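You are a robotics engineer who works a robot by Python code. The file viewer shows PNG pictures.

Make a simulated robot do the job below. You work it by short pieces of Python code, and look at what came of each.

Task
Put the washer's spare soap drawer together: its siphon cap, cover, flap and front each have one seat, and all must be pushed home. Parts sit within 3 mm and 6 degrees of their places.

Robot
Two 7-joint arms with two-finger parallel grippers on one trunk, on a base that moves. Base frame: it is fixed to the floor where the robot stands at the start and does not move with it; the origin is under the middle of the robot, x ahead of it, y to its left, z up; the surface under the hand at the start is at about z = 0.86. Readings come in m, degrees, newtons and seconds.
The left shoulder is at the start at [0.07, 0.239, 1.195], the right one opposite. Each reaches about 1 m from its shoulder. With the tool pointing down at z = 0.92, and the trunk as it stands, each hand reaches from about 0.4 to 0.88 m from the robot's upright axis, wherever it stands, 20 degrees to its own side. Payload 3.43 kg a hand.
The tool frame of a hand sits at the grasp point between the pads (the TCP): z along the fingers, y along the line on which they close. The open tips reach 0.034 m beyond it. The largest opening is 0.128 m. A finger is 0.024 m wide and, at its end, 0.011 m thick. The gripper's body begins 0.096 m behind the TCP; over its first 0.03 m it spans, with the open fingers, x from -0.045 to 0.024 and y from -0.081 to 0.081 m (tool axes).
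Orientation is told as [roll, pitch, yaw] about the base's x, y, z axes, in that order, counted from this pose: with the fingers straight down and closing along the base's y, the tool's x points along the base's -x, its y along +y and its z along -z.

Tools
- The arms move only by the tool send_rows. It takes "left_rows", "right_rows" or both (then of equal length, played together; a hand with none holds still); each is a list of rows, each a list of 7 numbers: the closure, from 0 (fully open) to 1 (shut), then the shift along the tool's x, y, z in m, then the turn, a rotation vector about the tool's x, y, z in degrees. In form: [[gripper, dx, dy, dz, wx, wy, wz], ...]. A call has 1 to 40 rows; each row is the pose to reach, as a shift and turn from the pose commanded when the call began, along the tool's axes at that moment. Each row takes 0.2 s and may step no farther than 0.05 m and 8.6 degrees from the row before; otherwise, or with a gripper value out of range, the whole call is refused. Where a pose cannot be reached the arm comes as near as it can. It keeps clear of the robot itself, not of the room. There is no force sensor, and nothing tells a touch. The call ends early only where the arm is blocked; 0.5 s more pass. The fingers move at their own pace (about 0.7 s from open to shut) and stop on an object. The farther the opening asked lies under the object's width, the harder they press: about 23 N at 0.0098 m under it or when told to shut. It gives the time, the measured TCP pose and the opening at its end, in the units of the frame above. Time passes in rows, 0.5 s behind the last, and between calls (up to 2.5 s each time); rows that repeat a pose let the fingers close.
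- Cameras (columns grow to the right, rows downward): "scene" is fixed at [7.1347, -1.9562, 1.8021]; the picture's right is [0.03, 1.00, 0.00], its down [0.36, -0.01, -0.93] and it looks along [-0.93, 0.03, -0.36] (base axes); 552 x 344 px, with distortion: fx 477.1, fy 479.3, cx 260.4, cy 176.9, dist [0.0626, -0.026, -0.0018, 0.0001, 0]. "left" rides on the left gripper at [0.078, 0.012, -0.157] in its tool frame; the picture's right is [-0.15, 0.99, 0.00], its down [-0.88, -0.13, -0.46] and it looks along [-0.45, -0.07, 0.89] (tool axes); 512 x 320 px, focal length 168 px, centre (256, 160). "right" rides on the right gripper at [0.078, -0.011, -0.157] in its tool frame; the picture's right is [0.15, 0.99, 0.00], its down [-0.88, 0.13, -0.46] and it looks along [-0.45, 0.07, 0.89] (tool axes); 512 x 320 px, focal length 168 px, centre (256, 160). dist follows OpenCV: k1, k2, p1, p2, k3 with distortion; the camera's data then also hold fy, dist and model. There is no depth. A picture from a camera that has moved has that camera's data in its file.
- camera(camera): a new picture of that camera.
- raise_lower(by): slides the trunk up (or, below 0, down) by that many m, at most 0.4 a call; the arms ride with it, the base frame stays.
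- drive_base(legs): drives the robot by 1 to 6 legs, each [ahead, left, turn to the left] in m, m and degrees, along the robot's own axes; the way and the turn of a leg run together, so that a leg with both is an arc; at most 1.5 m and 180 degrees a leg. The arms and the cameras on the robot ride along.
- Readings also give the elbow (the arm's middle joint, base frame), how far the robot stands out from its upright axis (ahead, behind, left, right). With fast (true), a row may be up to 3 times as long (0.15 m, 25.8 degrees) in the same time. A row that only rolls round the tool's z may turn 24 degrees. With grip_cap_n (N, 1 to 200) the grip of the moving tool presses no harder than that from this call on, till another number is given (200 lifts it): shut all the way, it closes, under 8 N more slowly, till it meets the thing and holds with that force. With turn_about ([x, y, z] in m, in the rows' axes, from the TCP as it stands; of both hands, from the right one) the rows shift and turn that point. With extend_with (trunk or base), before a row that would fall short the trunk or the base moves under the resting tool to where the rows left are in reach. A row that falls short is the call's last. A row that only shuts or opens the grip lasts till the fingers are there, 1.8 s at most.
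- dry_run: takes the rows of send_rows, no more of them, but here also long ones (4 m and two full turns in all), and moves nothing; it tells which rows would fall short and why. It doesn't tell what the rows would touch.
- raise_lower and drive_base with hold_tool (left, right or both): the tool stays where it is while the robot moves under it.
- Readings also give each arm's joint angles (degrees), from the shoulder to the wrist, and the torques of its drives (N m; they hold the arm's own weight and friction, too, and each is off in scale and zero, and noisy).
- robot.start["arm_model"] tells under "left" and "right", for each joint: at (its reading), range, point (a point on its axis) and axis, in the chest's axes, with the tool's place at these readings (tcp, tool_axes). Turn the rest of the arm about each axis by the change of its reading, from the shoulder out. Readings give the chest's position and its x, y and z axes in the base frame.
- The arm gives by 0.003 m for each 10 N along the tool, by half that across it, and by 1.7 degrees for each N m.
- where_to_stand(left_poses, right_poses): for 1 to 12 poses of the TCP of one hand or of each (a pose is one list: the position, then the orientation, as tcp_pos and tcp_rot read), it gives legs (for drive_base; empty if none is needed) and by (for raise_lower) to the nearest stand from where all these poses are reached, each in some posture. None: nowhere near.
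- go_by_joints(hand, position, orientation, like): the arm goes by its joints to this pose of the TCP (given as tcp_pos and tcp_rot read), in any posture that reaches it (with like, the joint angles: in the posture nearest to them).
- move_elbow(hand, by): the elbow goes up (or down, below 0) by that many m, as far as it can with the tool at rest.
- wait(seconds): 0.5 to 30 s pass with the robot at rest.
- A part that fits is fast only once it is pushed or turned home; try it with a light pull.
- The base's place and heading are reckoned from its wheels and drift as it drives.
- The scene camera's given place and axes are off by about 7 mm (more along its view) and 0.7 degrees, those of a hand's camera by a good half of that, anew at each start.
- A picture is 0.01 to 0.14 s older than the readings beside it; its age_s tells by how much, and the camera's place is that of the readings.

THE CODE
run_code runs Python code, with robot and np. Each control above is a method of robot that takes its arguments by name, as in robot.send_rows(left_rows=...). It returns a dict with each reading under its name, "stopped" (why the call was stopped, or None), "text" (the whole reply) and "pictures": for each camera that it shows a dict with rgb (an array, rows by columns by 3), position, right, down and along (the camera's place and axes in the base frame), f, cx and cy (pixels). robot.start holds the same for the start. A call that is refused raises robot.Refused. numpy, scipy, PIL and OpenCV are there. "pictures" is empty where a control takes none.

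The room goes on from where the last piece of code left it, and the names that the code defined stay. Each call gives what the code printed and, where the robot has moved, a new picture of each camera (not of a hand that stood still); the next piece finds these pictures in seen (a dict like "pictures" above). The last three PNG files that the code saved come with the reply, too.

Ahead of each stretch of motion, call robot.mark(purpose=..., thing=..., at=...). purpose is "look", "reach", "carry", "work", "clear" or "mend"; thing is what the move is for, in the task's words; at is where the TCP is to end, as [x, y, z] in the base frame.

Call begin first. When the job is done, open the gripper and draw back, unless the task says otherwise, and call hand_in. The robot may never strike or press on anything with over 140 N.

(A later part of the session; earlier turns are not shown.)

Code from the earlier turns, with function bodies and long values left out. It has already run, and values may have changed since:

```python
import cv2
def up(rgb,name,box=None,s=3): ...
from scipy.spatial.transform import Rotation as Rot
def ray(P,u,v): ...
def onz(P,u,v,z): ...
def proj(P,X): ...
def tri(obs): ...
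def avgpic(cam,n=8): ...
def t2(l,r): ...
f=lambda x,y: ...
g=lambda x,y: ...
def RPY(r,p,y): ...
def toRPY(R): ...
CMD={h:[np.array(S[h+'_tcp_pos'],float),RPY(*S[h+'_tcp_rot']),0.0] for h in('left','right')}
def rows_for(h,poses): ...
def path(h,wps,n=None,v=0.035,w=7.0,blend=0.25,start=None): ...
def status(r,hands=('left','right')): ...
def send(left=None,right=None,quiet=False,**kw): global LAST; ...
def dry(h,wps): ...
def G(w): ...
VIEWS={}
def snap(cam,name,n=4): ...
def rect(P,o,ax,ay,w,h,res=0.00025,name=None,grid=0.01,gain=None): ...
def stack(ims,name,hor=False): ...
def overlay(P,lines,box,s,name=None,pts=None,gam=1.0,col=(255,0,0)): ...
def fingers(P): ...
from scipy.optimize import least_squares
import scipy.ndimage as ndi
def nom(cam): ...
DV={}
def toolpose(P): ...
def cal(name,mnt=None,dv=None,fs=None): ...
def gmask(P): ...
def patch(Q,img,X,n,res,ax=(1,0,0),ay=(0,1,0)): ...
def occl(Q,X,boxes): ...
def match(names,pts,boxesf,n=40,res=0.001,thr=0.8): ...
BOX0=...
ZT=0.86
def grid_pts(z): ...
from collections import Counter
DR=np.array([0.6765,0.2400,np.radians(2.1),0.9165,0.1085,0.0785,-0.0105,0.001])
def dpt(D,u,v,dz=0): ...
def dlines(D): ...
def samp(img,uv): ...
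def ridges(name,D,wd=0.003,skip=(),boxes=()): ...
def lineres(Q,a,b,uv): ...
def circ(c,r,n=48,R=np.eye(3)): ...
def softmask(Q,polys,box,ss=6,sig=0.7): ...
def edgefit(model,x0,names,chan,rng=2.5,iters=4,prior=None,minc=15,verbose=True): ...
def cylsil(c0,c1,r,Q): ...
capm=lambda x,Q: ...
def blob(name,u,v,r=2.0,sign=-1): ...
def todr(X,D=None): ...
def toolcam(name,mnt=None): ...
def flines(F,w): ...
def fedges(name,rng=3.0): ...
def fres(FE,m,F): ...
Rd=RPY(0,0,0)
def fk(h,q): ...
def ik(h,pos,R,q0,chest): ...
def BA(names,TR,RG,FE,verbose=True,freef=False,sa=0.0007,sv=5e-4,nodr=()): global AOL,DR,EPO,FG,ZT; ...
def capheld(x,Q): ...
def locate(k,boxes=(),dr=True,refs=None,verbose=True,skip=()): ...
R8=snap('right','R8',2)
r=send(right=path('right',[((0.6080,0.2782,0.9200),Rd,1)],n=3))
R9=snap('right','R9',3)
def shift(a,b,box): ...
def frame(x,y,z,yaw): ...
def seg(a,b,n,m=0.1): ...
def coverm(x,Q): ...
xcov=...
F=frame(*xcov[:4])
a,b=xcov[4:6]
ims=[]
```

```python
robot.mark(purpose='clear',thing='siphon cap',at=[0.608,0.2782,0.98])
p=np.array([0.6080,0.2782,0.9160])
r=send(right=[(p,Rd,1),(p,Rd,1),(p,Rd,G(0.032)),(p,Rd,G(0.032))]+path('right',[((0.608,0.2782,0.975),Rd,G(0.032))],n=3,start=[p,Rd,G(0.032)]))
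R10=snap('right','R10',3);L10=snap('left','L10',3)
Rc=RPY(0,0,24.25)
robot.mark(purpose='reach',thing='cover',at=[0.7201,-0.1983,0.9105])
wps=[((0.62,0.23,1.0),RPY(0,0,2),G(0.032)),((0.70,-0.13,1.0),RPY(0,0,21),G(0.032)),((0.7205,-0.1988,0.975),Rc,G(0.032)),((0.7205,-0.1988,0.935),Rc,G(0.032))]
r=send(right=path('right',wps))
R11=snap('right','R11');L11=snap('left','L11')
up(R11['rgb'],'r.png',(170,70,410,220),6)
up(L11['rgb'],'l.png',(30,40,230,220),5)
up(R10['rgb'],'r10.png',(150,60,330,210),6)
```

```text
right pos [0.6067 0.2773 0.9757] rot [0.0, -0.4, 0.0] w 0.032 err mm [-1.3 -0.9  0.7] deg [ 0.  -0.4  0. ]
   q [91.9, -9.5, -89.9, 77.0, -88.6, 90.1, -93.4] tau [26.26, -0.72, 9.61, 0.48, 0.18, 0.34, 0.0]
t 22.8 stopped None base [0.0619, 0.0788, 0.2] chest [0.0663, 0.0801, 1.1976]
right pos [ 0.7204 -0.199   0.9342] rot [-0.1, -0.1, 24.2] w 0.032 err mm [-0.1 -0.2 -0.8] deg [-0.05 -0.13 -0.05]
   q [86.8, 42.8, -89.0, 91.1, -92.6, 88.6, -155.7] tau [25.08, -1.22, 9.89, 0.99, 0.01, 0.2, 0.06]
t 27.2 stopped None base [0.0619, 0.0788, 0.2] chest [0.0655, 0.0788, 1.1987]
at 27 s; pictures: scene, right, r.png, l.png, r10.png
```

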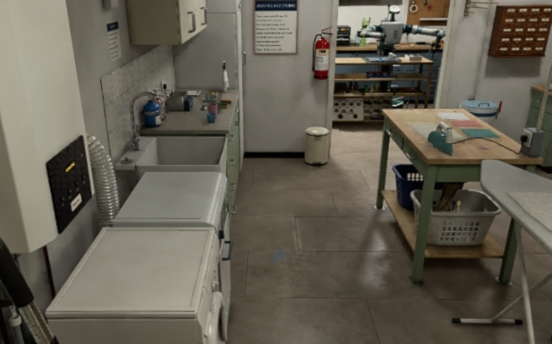

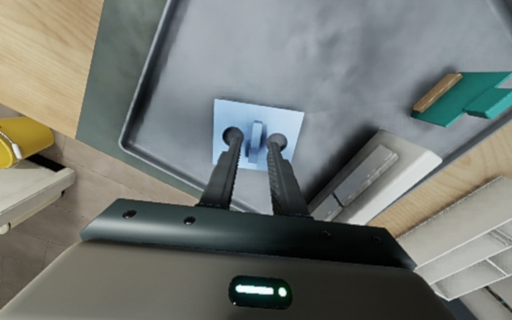

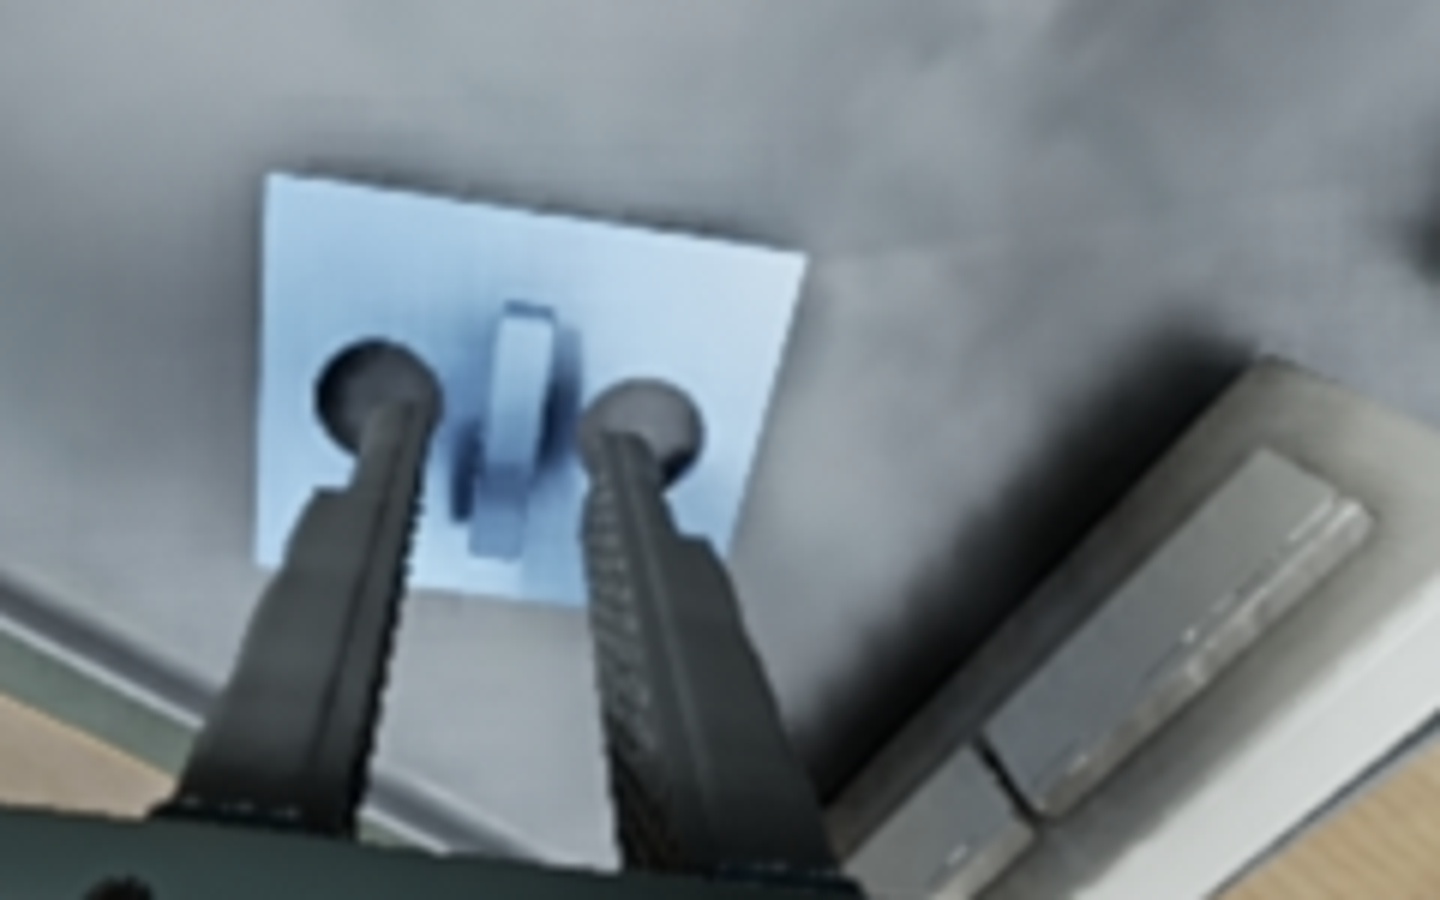

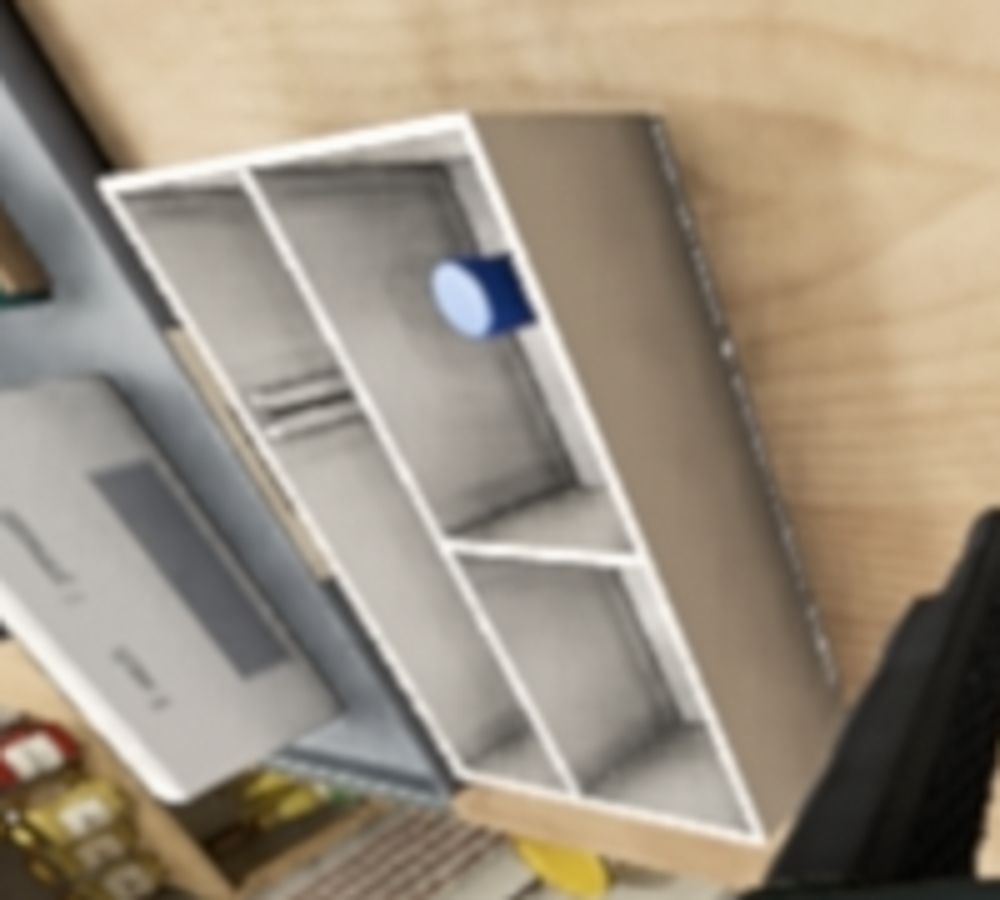

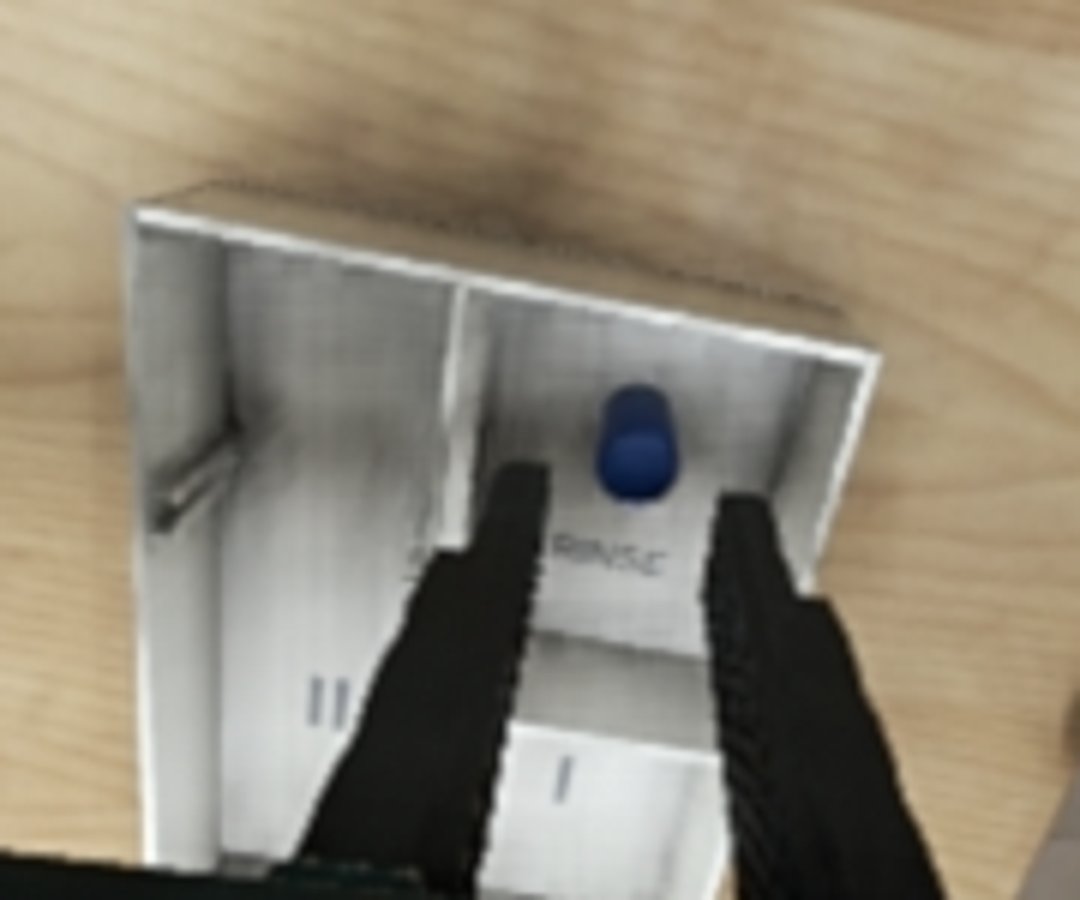

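```python
def locate_t(k,refs,boxes=None,verbose=True,sv=0.6):
    """pose of one view from table texture"""
    P=VIEWS[k];toolpose(P);pri=AOL.copy() if P['cam']=='left' else np.zeros(6);DV[k]=pri.copy()
    Qk=cal(k);pts=[X for X in grid_pts(ZT) if np.all(np.abs(proj(Qk,X)-[256,120])<[256,120]) and (X-Qk['position'])@Qk['along']>0]
    tr=[t for t in match([k]+refs,pts,lambda n:(boxes or BOX0)) if any(o[0]==k for o in t[1])]
    Qr={n:cal(n) for n in refs}
    X0=np.array([t[0] for t in tr]);X0[:,2]=ZT+0.001*((X0[:,1]<0.02)&(X0[:,1]>-0.42))
    def res(x):
        Q=dict(Qr);Q[k]=cal(k,dv=x*1e-3);r=[]
        for X,(_,obs) in zip(X0,tr):
            J=[];e=[]
            for n,uv,W in obs:
                p=proj(Q[n],X+np.array([[0,0,0],[1e-4,0,0],[0,1e-4,0]]));J.append(W@((p[1:]-p[0]).T/1e-4));e.append(W@(uv-p[0]))
            J=np.vstack(J);e=np.concatenate(e);r.append(e-J@np.linalg.lstsq(J,e,rcond=None)[0])
        return np.r_[np.concatenate(r),(x-pri*1e3)/np.array([sv]*3+[.7]*3)]
    so=least_squares(res,DV[k]*1e3,loss='soft_l1',max_nfev=10);DV[k]=so.x*1e-3
    Q=cal(k)
    if verbose: print(k,'n',len(tr),'dv',so.x.round(2),'tcp',Q['tcp'].round(4),toRPY(Q['R']).round(2))
    return Q
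def fitdr(names,boxes={},skip={},D0=None):
    D=(DR if D0 is None else D0).copy()
    for it in range(2):
        rg=sum([ridges(k,D,boxes=boxes.get(k,()),skip=skip.get(k,())) for k in names],[]);cnt=Counter((a[0],a[1]) for a in rg);Q={k:cal(k) for k in names}
        def res(x):
            E=D.copy();E[:3]=x*1e-3;Ls=dlines(E)
            return np.array([lineres(Q[k],*Ls[ln],uv)/sg*min(1,np.sqrt(4/cnt[(k,ln)])) for k,ln,uv,sg in rg])
        so=least_squares(res,D[:3]*1e3,loss='soft_l1');D[:3]=so.x*1e-3
    print(names,'drawer',(D[:2]*1e3).round(2),np.degrees(D[2]).round(2),'rms',so.fun.std().round(2),len(rg))
    return D
locate_t('L11',['L0','L1','L3','R4']);locate_t('R10',['L0','L1','L3','R4']);locate_t('R11',['R0','R1','R3'])
fitdr(['L3']);fitdr(['R4']);fitdr(['L11']);fitdr(['R10']);fitdr(['R11']);D1=fitdr(['L11','R10','R11'])
pr=lambda x:np.r_[(x[4:]-xcov[4:])/0.0001]
x11=edgefit(coverm,xcov,['R11'],lambda im,k:im[...,2],minc=12,rng=2,prior=pr)
print((x11*1e3).round(1),np.degrees(x11[3]));Q=cal('R11');print(Q['R'].T@(x11[:3]-Q['tcp'])*1e3)
x12=edgefit(coverm,xcov,['R0','R1','R3','R11'],lambda im,k:im[...,2],minc=12,rng=2)
print((x12*1e3).round(1),np.degrees(x12[3]))
```

```text
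L11 n 23 dv [-0.6   0.82  0.38  0.46 -0.41  0.27] tcp [0.6801 0.473  0.9279] [-20.01   0.15   0.11]
R10 n 54 dv [-0.58  0.7  -0.99  0.05  0.09  0.59] tcp [0.6068 0.2786 0.9755] [ 0.05 -0.24 -0.02]
R11 n 14 dv [-0.03  1.29 -0.5   0.05  0.04 -0.47] tcp [ 0.7209 -0.1977  0.9341] [-0.06 -0.1  24.06]
['L3'] drawer [675.49 242.02] -2.41 rms 0.42 81
['R4'] drawer [675.47 241.97] -2.39 rms 0.31 30
['L11'] drawer [676.07 243.  ] -2.7 rms 0.43 80
['R10'] drawer [676.05 243.05] -2.76 rms 0.28 24
['R11'] drawer [761.39 238.47] -2.94 rms 0.0 1
['L11', 'R10', 'R11'] drawer [676.05 243.02] -2.75 rms 0.4 109
[('R11', 53, 0.01, 0.35)]
[ 720.3 -198.   874.5  422.3   46.2   56.7   -0.2   30.    -0.2  -29.8   14.4] 24.193566690705136
[ 0.74421502  0.0934036  59.64284448]
[('R0', 64, 0.02, 0.15), ('R1', 49, -0.02, 0.1), ('R3', 53, -0.02, 0.1), ('R11', 53, 0.03, 0.39)]
[ 720.  -198.2  875.4  423.1   46.1   56.6   -0.2   30.    -0.2  -29.7   14.1] 24.24105469007075
at 27 s; pictures: none, as the robot has not moved
```

```python
p=np.array([0.7200,-0.1990,0.9112])
pr_=path('right',[(p,Rc,G(0.026))],n=3)+[(p,Rc,G(0.018)),(p,Rc,1.0)]
r=send(right=pr_)
R12=snap('right','R12')
up(R12['rgb'],'r.png',(170,70,410,220),6)
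dry('right',[((0.72,-0.199,0.99),RPY(0,0,20),1),((0.66,0.1,1.0),RPY(0,0,-50),1),((0.624,0.279,0.99),RPY(0,0,-92.75),1),((0.624,0.279,0.94),RPY(0,0,-92.75),1)])
```

```text
right pos [ 0.7199 -0.1985  0.9114] rot [0.1, 0.1, 24.0] w 0.0112 err mm [-0.1  0.5  0.2] deg [ 0.05  0.13 -0.25]
   q [86.8, 42.6, -91.6, 90.9, -92.6, 86.2, -155.6] tau [25.62, -0.43, 9.86, 1.43, 0.03, 0.3, 0.04]
t 29.5 stopped None base [0.0619, 0.0788, 0.2] chest [0.0646, 0.0786, 1.193]
every row is in reach
at 30 s; pictures: scene, right, r.png
```

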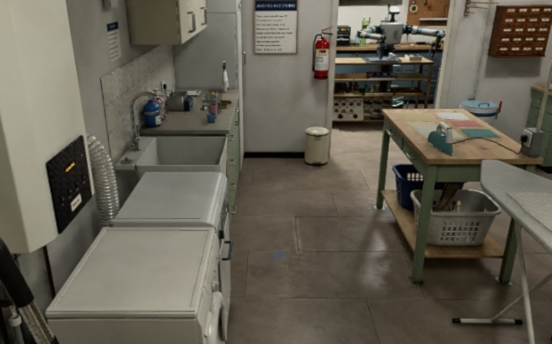

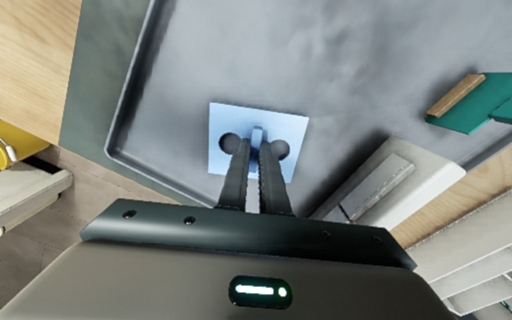

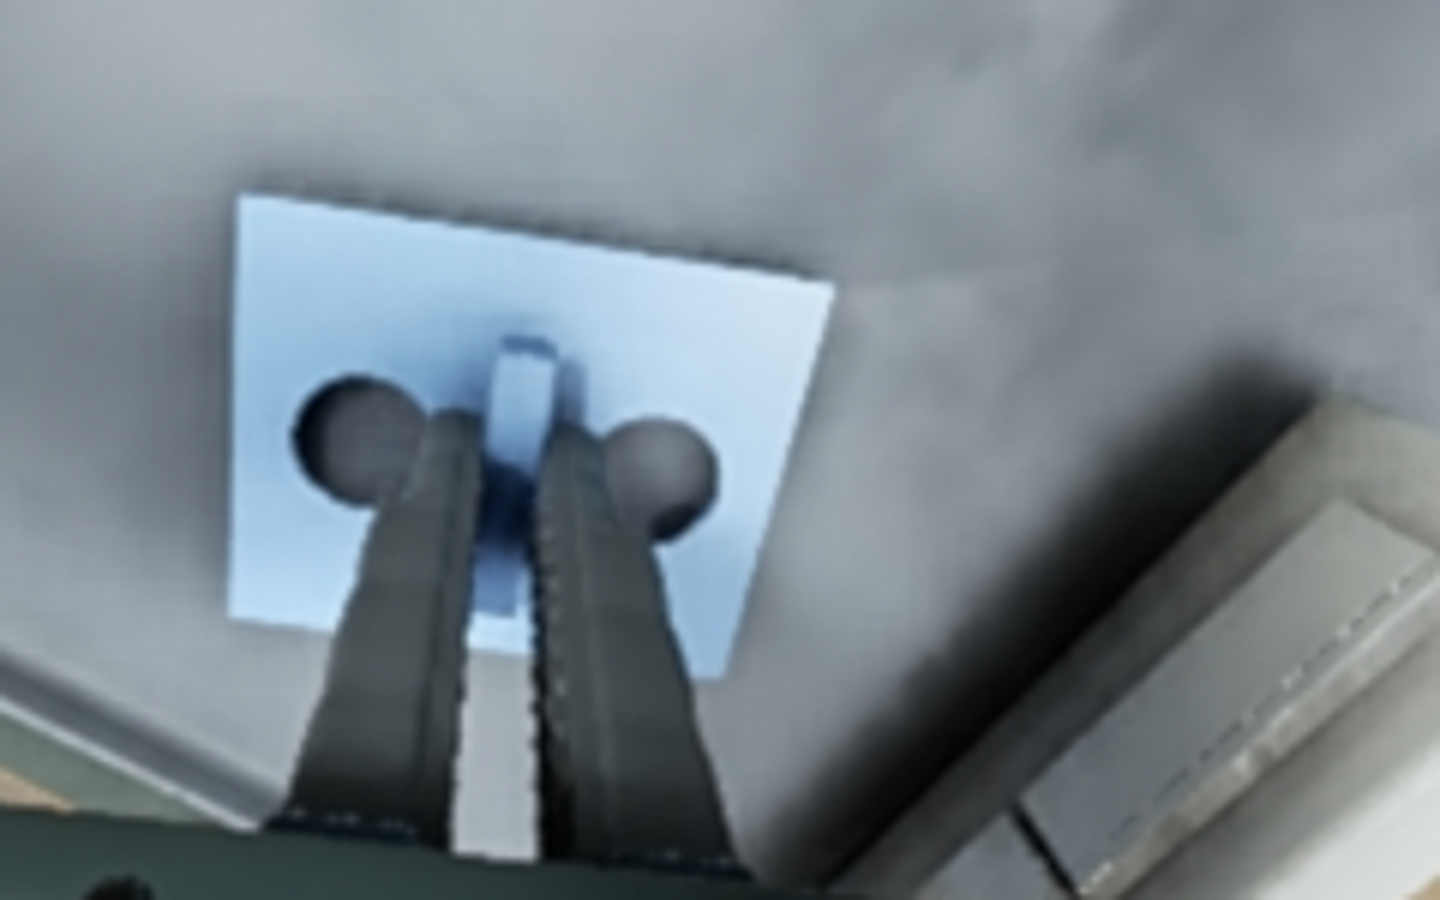

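```python
DR=D1.copy()
seat=dpt(DR,(DR[7]-DR[4])/2,(DR[6]+DR[5])/2);print(seat)
Rs=RPY(0,0,np.degrees(DR[2])-90)
robot.mark(purpose='carry',thing='cover',at=[seat[0],seat[1],0.968])
wps=[((0.72,-0.199,0.96),RPY(0,0,22),1),((0.71,-0.17,1.01),RPY(0,0,10),1),((0.64,0.22,1.01),RPY(0,0,-82),1),((seat[0]+0.0005,seat[1]-0.0005,0.99),Rs,1),((seat[0]+0.0005,seat[1]-0.0005,0.968),Rs,1)]
r=send(right=path('right',wps));status(r,['left'])
R13=snap('right','R13');L13=snap('left','L13')
up(R13['rgb'],'r.png',(140,40,400,220),5)
up(L13['rgb'],'l.png',(30,40,230,220),6)
```

```text
[0.62425161 0.27960462 0.91479118]
right pos [0.6237 0.2801 0.9673] rot [0.1, 0.3, -92.6] w 0.0112 err mm [-1.1  1.  -0.7] deg [ 0.3  -0.11  0.15]
   q [91.8, -10.3, -91.7, 73.0, -88.0, 88.1, -4.2] tau [26.25, -0.59, 9.12, 0.91, 0.04, 0.14, 0.08]
t 34.6 stopped None base [0.0619, 0.0788, 0.2] chest [0.0657, 0.0792, 1.2007]
left pos [0.6812 0.4717 0.9283] rot [-20.0, 0.1, 0.0] w 0.0445 err mm [ 0.9 -0.9  1.1] deg [-0.   0.1  0. ]
   q [76.6, 61.0, -77.7, 88.9, -78.7, 81.3, -154.1] tau [29.27, 6.79, 10.42, -2.65, 0.3, 0.03, 0.19]
t 34.6 stopped None base [0.0619, 0.0788, 0.2] chest [0.0657, 0.0792, 1.2007]
at 35 s; pictures: scene, right, r.png, l.png
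```

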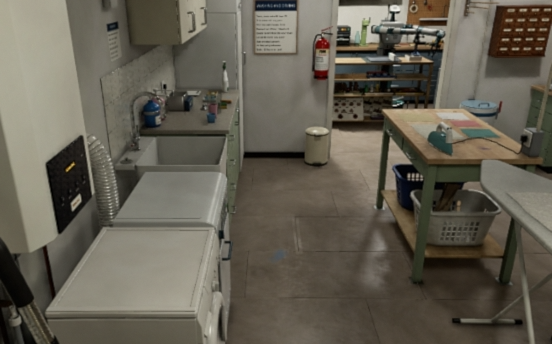

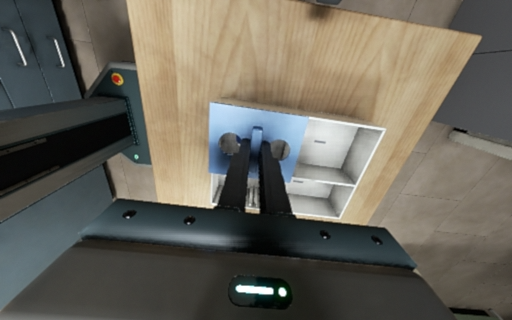

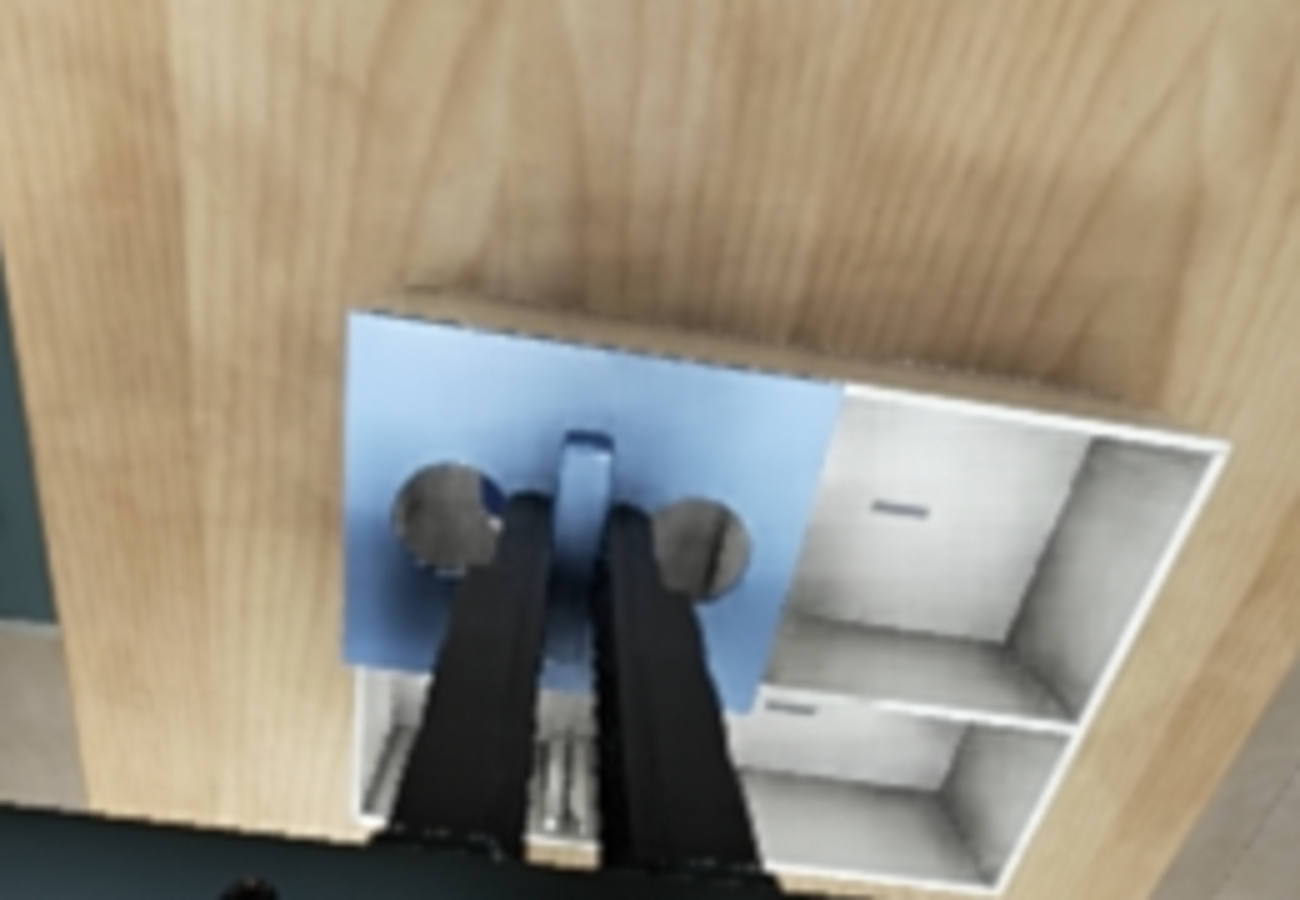

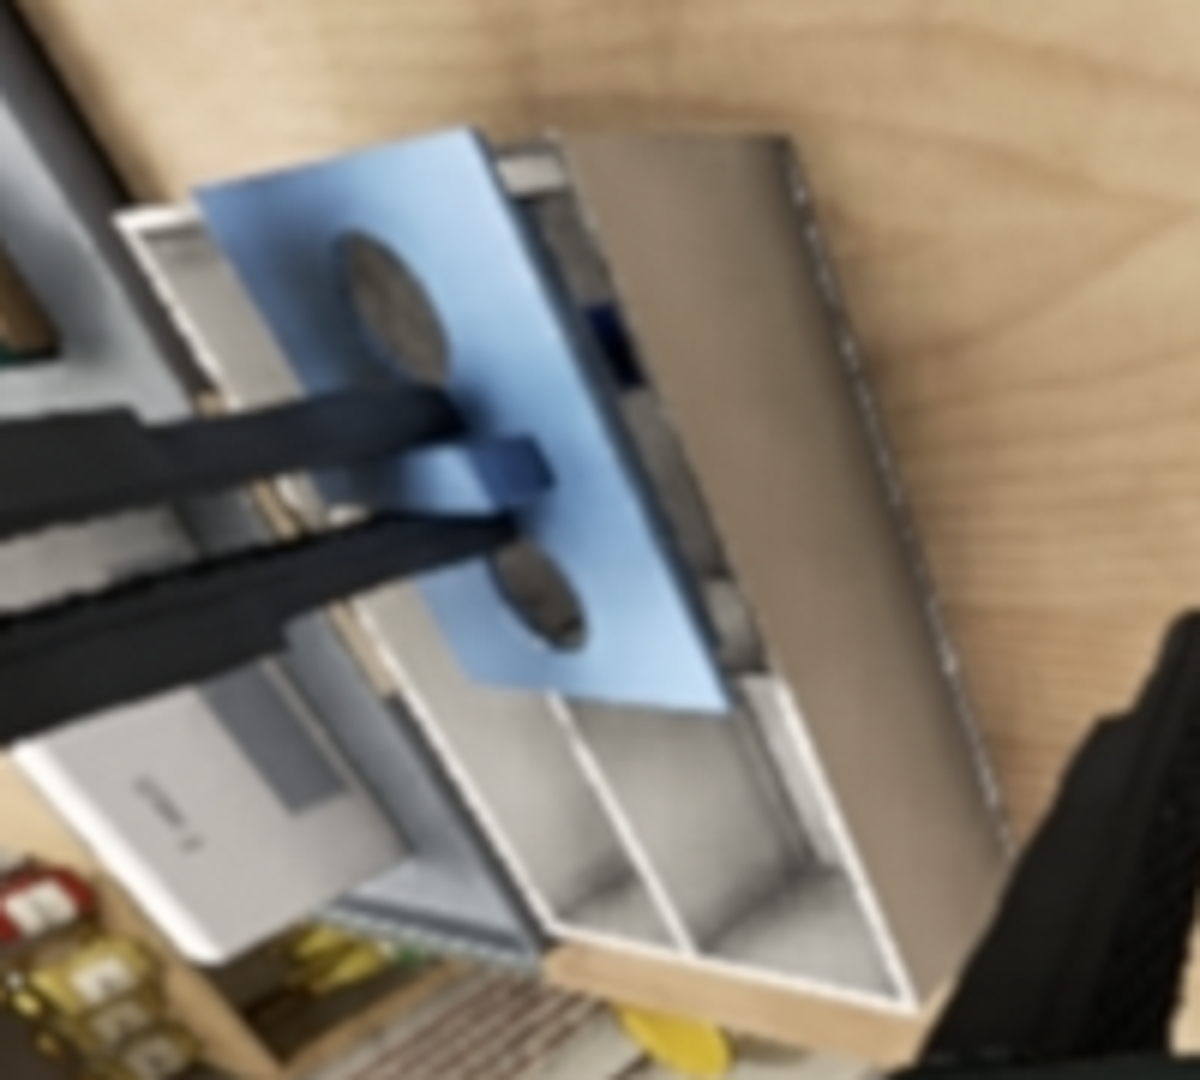

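```python
cb_=[((0.566,0.232,0.926),(0.684,0.328,0.935))]
Q=locate('R13',boxes=cb_);QL=locate('L13',boxes=cb_+[((0.59,0.255,0.93),(0.66,0.305,1.1))])
VIEWS['L13']['usemask']=True
def cover6(x,Q):
    X,T=coverm(np.r_[0,0,0,0,xcov[4:]],Q)
    R=Rot.from_euler('xyz',[x[4],x[5],x[3]]).as_matrix()
    return X@R.T+x[:3],T@R.T
x0=np.r_[Q['tcp']+Q['R']@[0,0,0.036],np.radians(toRPY(Q['R'])[2]),0,0]
for nm in(['R13'],['L13'],['R13','L13']):
    x=edgefit(cover6,x0,nm,lambda im,k:im[...,2]-0.6*im[...,0],minc=6,rng=2,prior=lambda x:np.r_[x[4:]/0.005,(x[2]-x0[2])/0.002])
    print(nm,'offset to seat',((x[:3]-seat)*1e3).round(2),'yaw err',round(np.degrees(x[3]-DR[2])+90,2),np.degrees(x[4:]).round(2),'in tool',(Q['R'].T@(x[:3]-Q['tcp'])*1e3).round(2))
F=frame(*x[:4]);a,b=xcov[4:6]
ls=[F([[a,b,0],[-a,b,0],[-a,-b,0],[a,-b,0],[a,b,0]])]+list(dlines(DR).values())
stack([overlay(Q,ls,(195,90,395,225),5),overlay(QL,ls,(40,50,200,215),5)],'a.png')
```

```text
R13 dv [ 0.01  1.18 -0.52 -0.02  0.05  0.2 ] {'near': 2, 'far': 12, 'yp': 8, 'div': 6} tcp [0.6241 0.2814 0.9673] [  0.02   0.36 -92.65]
L13 dv [-0.28  0.27  0.07  0.42 -0.08  0.45] {'near': 1, 'far': 12, 'ym': 8, 'yp': 9, 'div': 7} tcp [0.6807 0.4727 0.9275] [-20.03   0.17   0.08]
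[('R13', 41, -0.1, 0.43)]
['R13'] offset to seat [-0.24  1.74 16.02] yaw err 0.29 [0.01 0.63] in tool [-0.28 -0.09 36.51]
[('L13', 52, 0.1, 0.5)]
['L13'] offset to seat [ 0.17  0.97 15.62] yaw err 0.56 [0.24 0.07] in tool [-1.03  0.35 36.91]
[('R13', 42, -0.11, 0.48), ('L13', 52, 0.15, 0.55)]
['R13', 'L13'] offset to seat [-0.06  1.67 15.98] yaw err 0.23 [0.04 0.15] in tool [-0.34  0.09 36.54]
at 35 s; pictures: a.png
```

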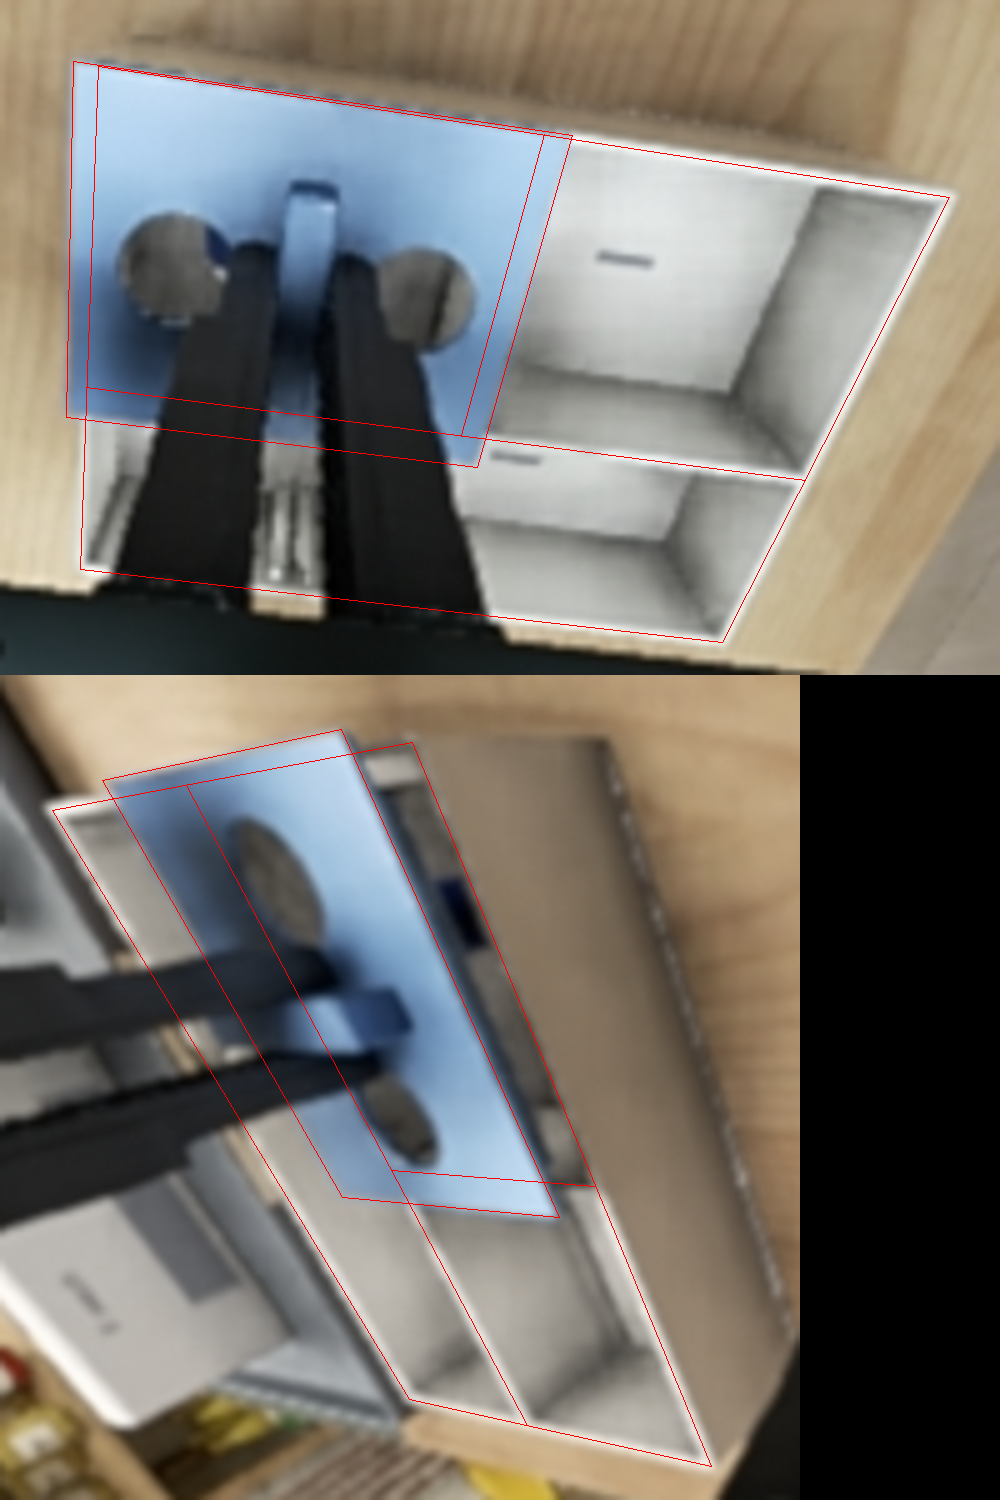

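```python
robot.mark(purpose='work',thing='cover',at=[seat[0],seat[1],0.954])
Rs2=RPY(0,0,np.degrees(DR[2])-90.15)
p0=CMD['right'][0].copy();px,py=p0[0]+0.0001,p0[1]-0.0015
r=send(right=[(np.array([px,py,z]),Rs2,1) for z in(0.9665,0.9645,0.9625,0.960,0.957,0.9545)])
R14=snap('right','R14',3);L14=snap('left','L14',3)
print(toolpose(R14)[0])
up(L14['rgb'],'l.png',(30,40,230,220),6)
```

```text
right pos [0.6237 0.2787 0.9537] rot [-0.1, 0.1, -93.1] w 0.0112 err mm [-1.2  1.1 -0.8] deg [ 0.11  0.09 -0.2 ]
   q [90.8, -10.2, -92.5, 73.0, -88.7, 87.4, -3.7] tau [26.59, -1.99, 8.96, 0.65, 0.34, 0.24, 0.0]
t 36.1 stopped None base [0.0619, 0.0788, 0.2] chest [0.0657, 0.0793, 1.2007]
[0.62461164 0.279155   0.9540717 ]
at 36 s; pictures: scene, right, l.png
```

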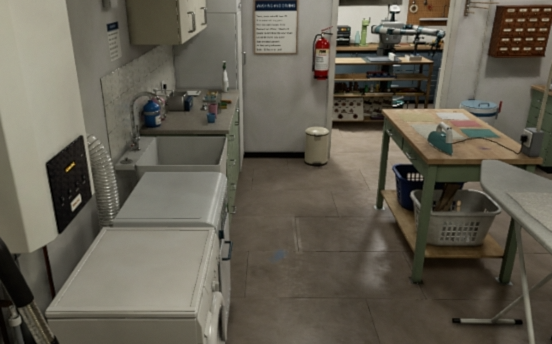

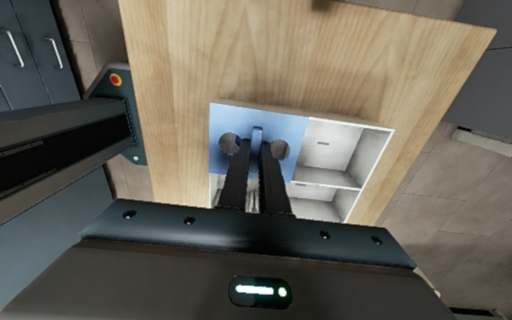

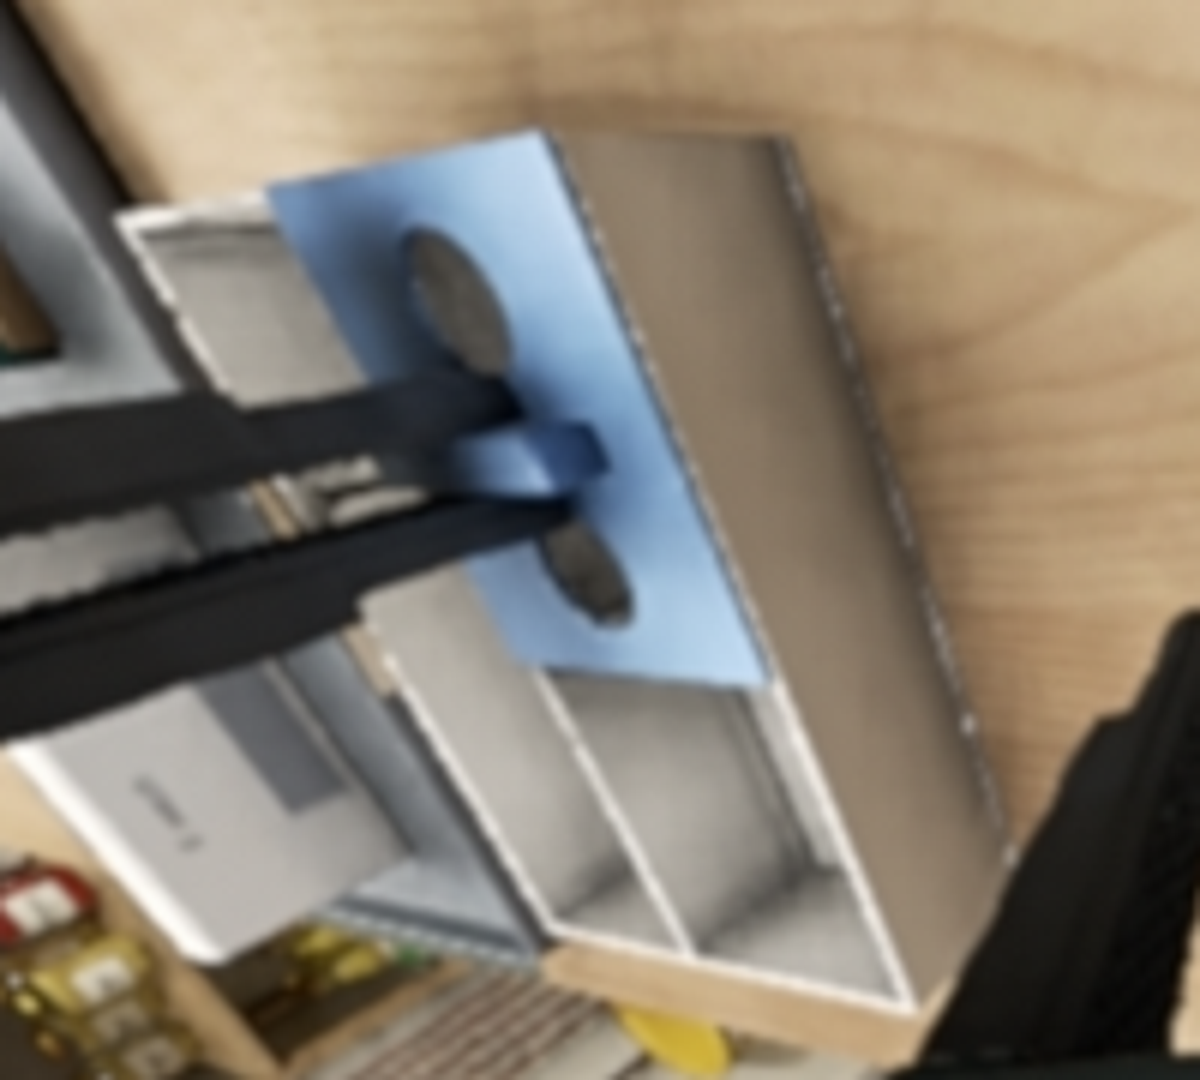

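```python
r=send(right=[(np.array([px,py,z]),Rs2,1) for z in(0.951,0.947,0.943,0.940,0.940)])
R15=snap('right','R15',3);L15=snap('left','L15',3)
print(toolpose(R15)[0])
up(L15['rgb'],'l.png',(30,40,230,220),6)
```

```text
right pos [0.6247 0.2787 0.954 ] rot [0.1, 0.5, -93.0] w 0.0111 err mm [-0.2  1.1 14. ] deg [ 0.49 -0.13 -0.1 ]
   q [90.5, -10.2, -92.6, 72.8, -89.0, 87.0, -4.0] tau [11.56, -1.13, -1.38, 0.68, 0.13, 0.25, -0.02]
t 37.4 stopped None base [0.0619, 0.0788, 0.2] chest [0.0619, 0.0797, 1.2026]
[0.62509472 0.27977067 0.95361168]
at 37 s; pictures: scene, l.png
```

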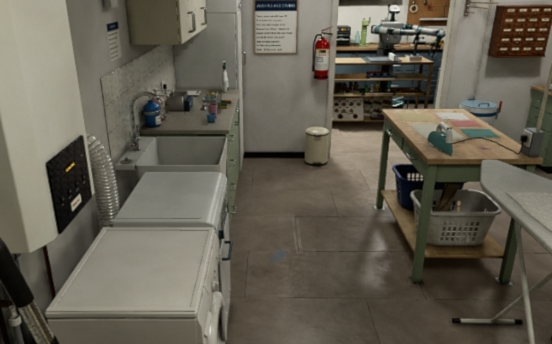

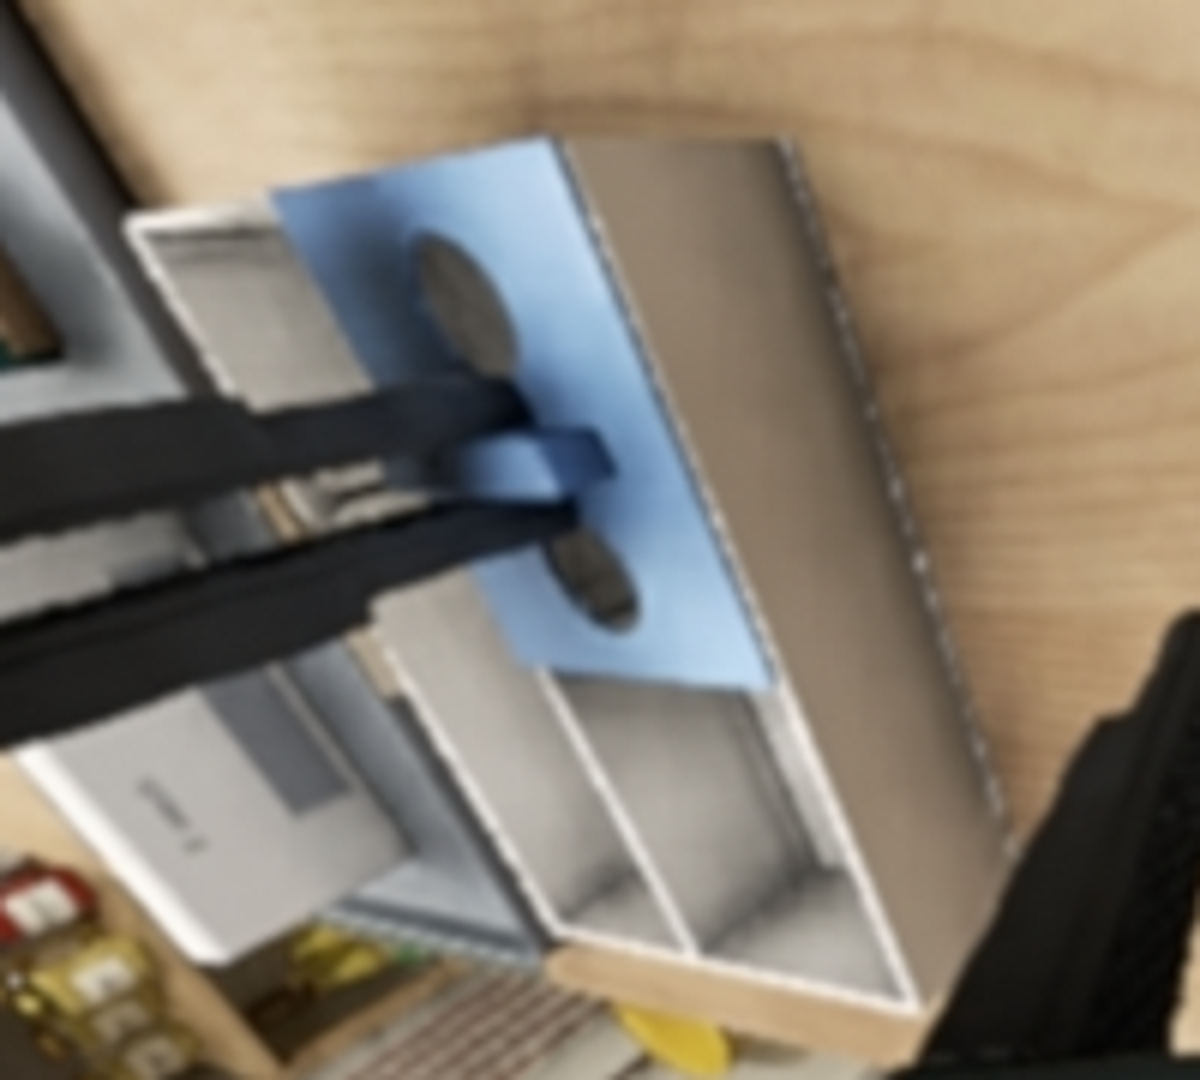

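```python
r=send(right=[(np.array([px,py,z]),Rs2,1) for z in(0.947,0.953,0.9568)])
R16=snap('right','R16',3);L16=snap('left','L16',3)
print(toolpose(R16)[0])
for nm,box in[('near -y corner',(42,66,66,88)),('far corner',(168,195,192,213)),('bottom edge',(150,52,175,75)),('wood',(190,20,235,100))]:
    print('L',nm,shift('L14','L16',box))
for nm,box in[('far +y corner',(380,118,404,142)),('near rim',(203,172,228,198)),('wood',(330,20,420,90))]:
    print('R',nm,shift('R14','R16',box))
up(L16['rgb'],'l.png',(30,40,230,220),6)
```

```text
right pos [0.6242 0.2775 0.9557] rot [-0.5, 0.3, -93.1] w 0.0112 err mm [-0.7 -0.1 -1.1] deg [ 0.33  0.48 -0.2 ]
   q [90.8, -10.0, -92.3, 73.1, -88.4, 87.4, -3.9] tau [28.59, -1.59, 10.31, 1.01, -0.07, 0.29, 0.08]
t 38.5 stopped None base [0.0619, 0.0788, 0.2] chest [0.0671, 0.081, 1.2013]
[0.62505803 0.27795561 0.95542932]
L near -y corner (0.88, array([-0.82, -0.32]))
L far corner (0.99, array([-0.17,  0.12]))
L bottom edge (0.88, array([ 0.45, -0.02]))
L wood (0.99, array([-0.05, -0.13]))
R far +y corner (0.99, array([ 0.16, -0.19]))
R near rim (0.99, array([-0.26,  0.49]))
R wood (0.99, array([ 0.07, -0.56]))
at 38 s; pictures: scene, l.png
```

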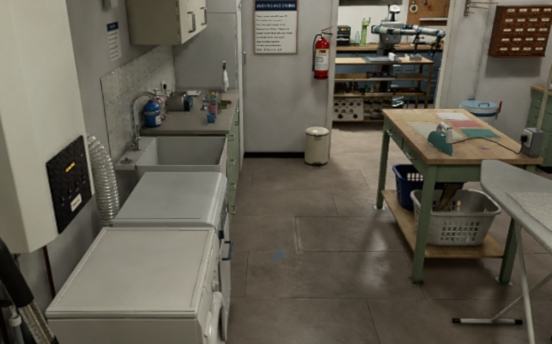

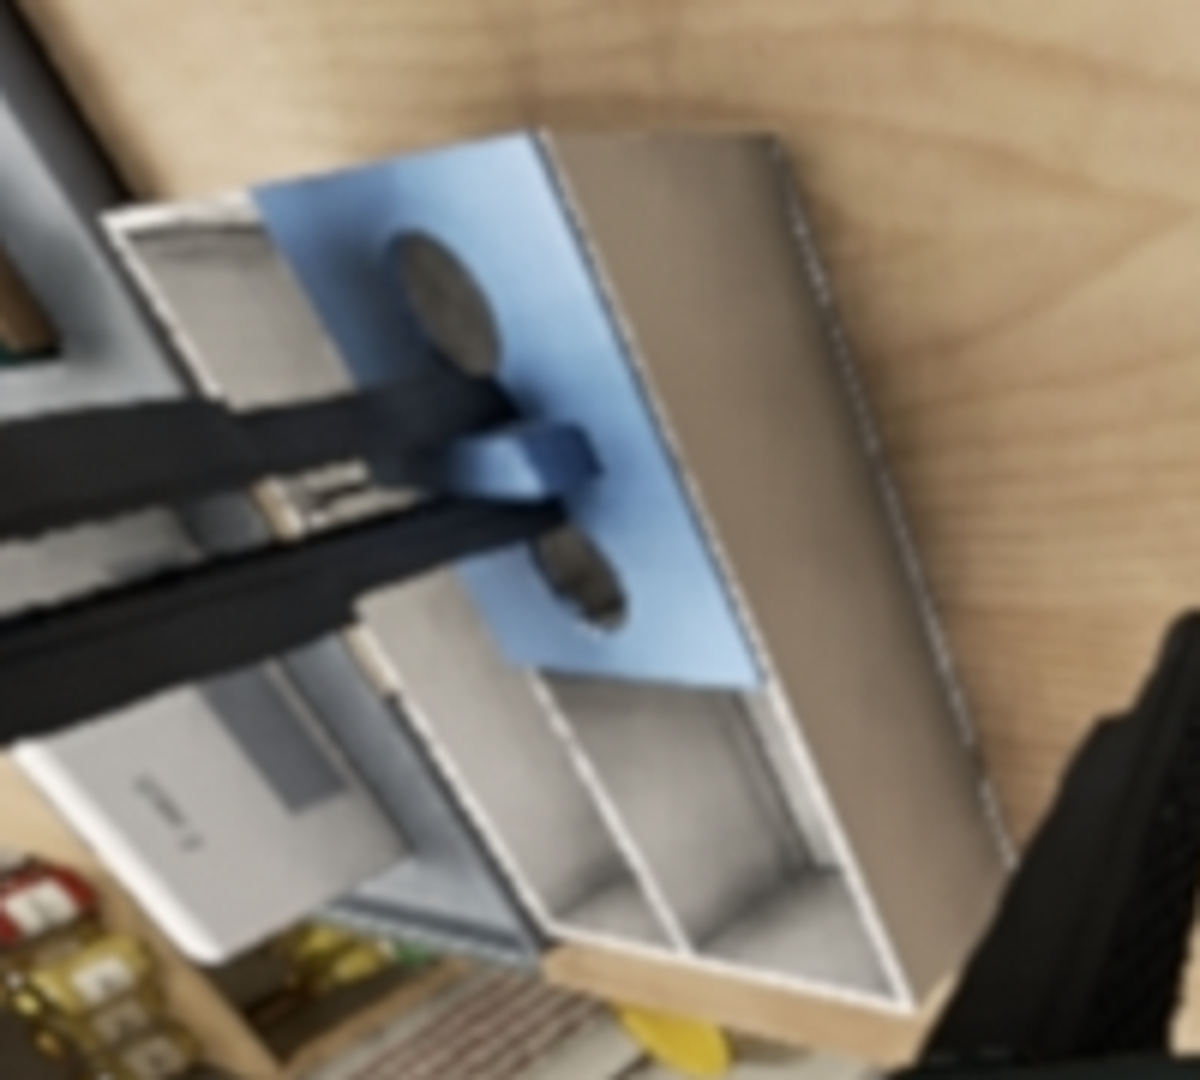

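```python
locate_t('R12',['R0','R1','R3','R11'])
ims=[]
for k in['R1','R2','R3','R11','R4','L0']:
    Q=cal(k);u,v=proj(Q,[0.553,-0.042,0.905]).astype(int);h=45 if k!='L0' else 30;s=450//(2*h)
    print(k,(u-h,v-h),s)
    ims.append(overlay(Q,[],(u-h,v-h,u+h,v+h),s,gam=0.7))
stack(ims[:3],'a.png',True);stack(ims[3:],'b.png',True)
ims=[]
for k in['L1','L3','R4','R0']:
    Q=cal(k)
    ims.append(k)
D0=np.r_[0.67547,0.24193,-0.04175,DR[3:]]
def drect(k,D,o,ax,ay,w,h,res=0.0002,gain=None):
    c,s=np.cos(D[2]),np.sin(D[2]);M=np.array([[c,-s,0],[s,c,0],[0,0,1]])
    Q=dict(cal(k));Q['position']=M.T@(Q['position']-[D[0],D[1],D[3]])
    for n in('right','down','along'): Q[n]=M.T@Q[n]
    return rect(Q,o,ax,ay,w,h,res=res,gain=gain,grid=0.005)
ims=[drect(k,D0,(-0.065,-0.0745,0.01),(1,0,0),(0,0,-1),0.045,0.07,res=0.00015,gain=(60,255)) for k in['L1','L3','R4']]+[drect(k,D0,(-0.065,-0.0145,0.01),(1,0,0),(0,0,-1),0.045,0.07,res=0.00015,gain=(60,255)) for k in['R0','R3']]
stack(ims,'c.png',True)
```

```text
R12 n 6 dv [-0.17  0.37  0.05 -0.06 -0.   -0.06] tcp [ 0.72   -0.1975  0.9113] [ 0.01  0.16 24.08]
R1 (np.int64(339), np.int64(60)) 5
R2 (np.int64(384), np.int64(72)) 5
R3 (np.int64(291), np.int64(2)) 5
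R11 (np.int64(421), np.int64(53)) 5
R4 (np.int64(-33), np.int64(13)) 5
L0 (np.int64(45), np.int64(57)) 7
at 38 s; pictures: a.png, b.png, c.png
```

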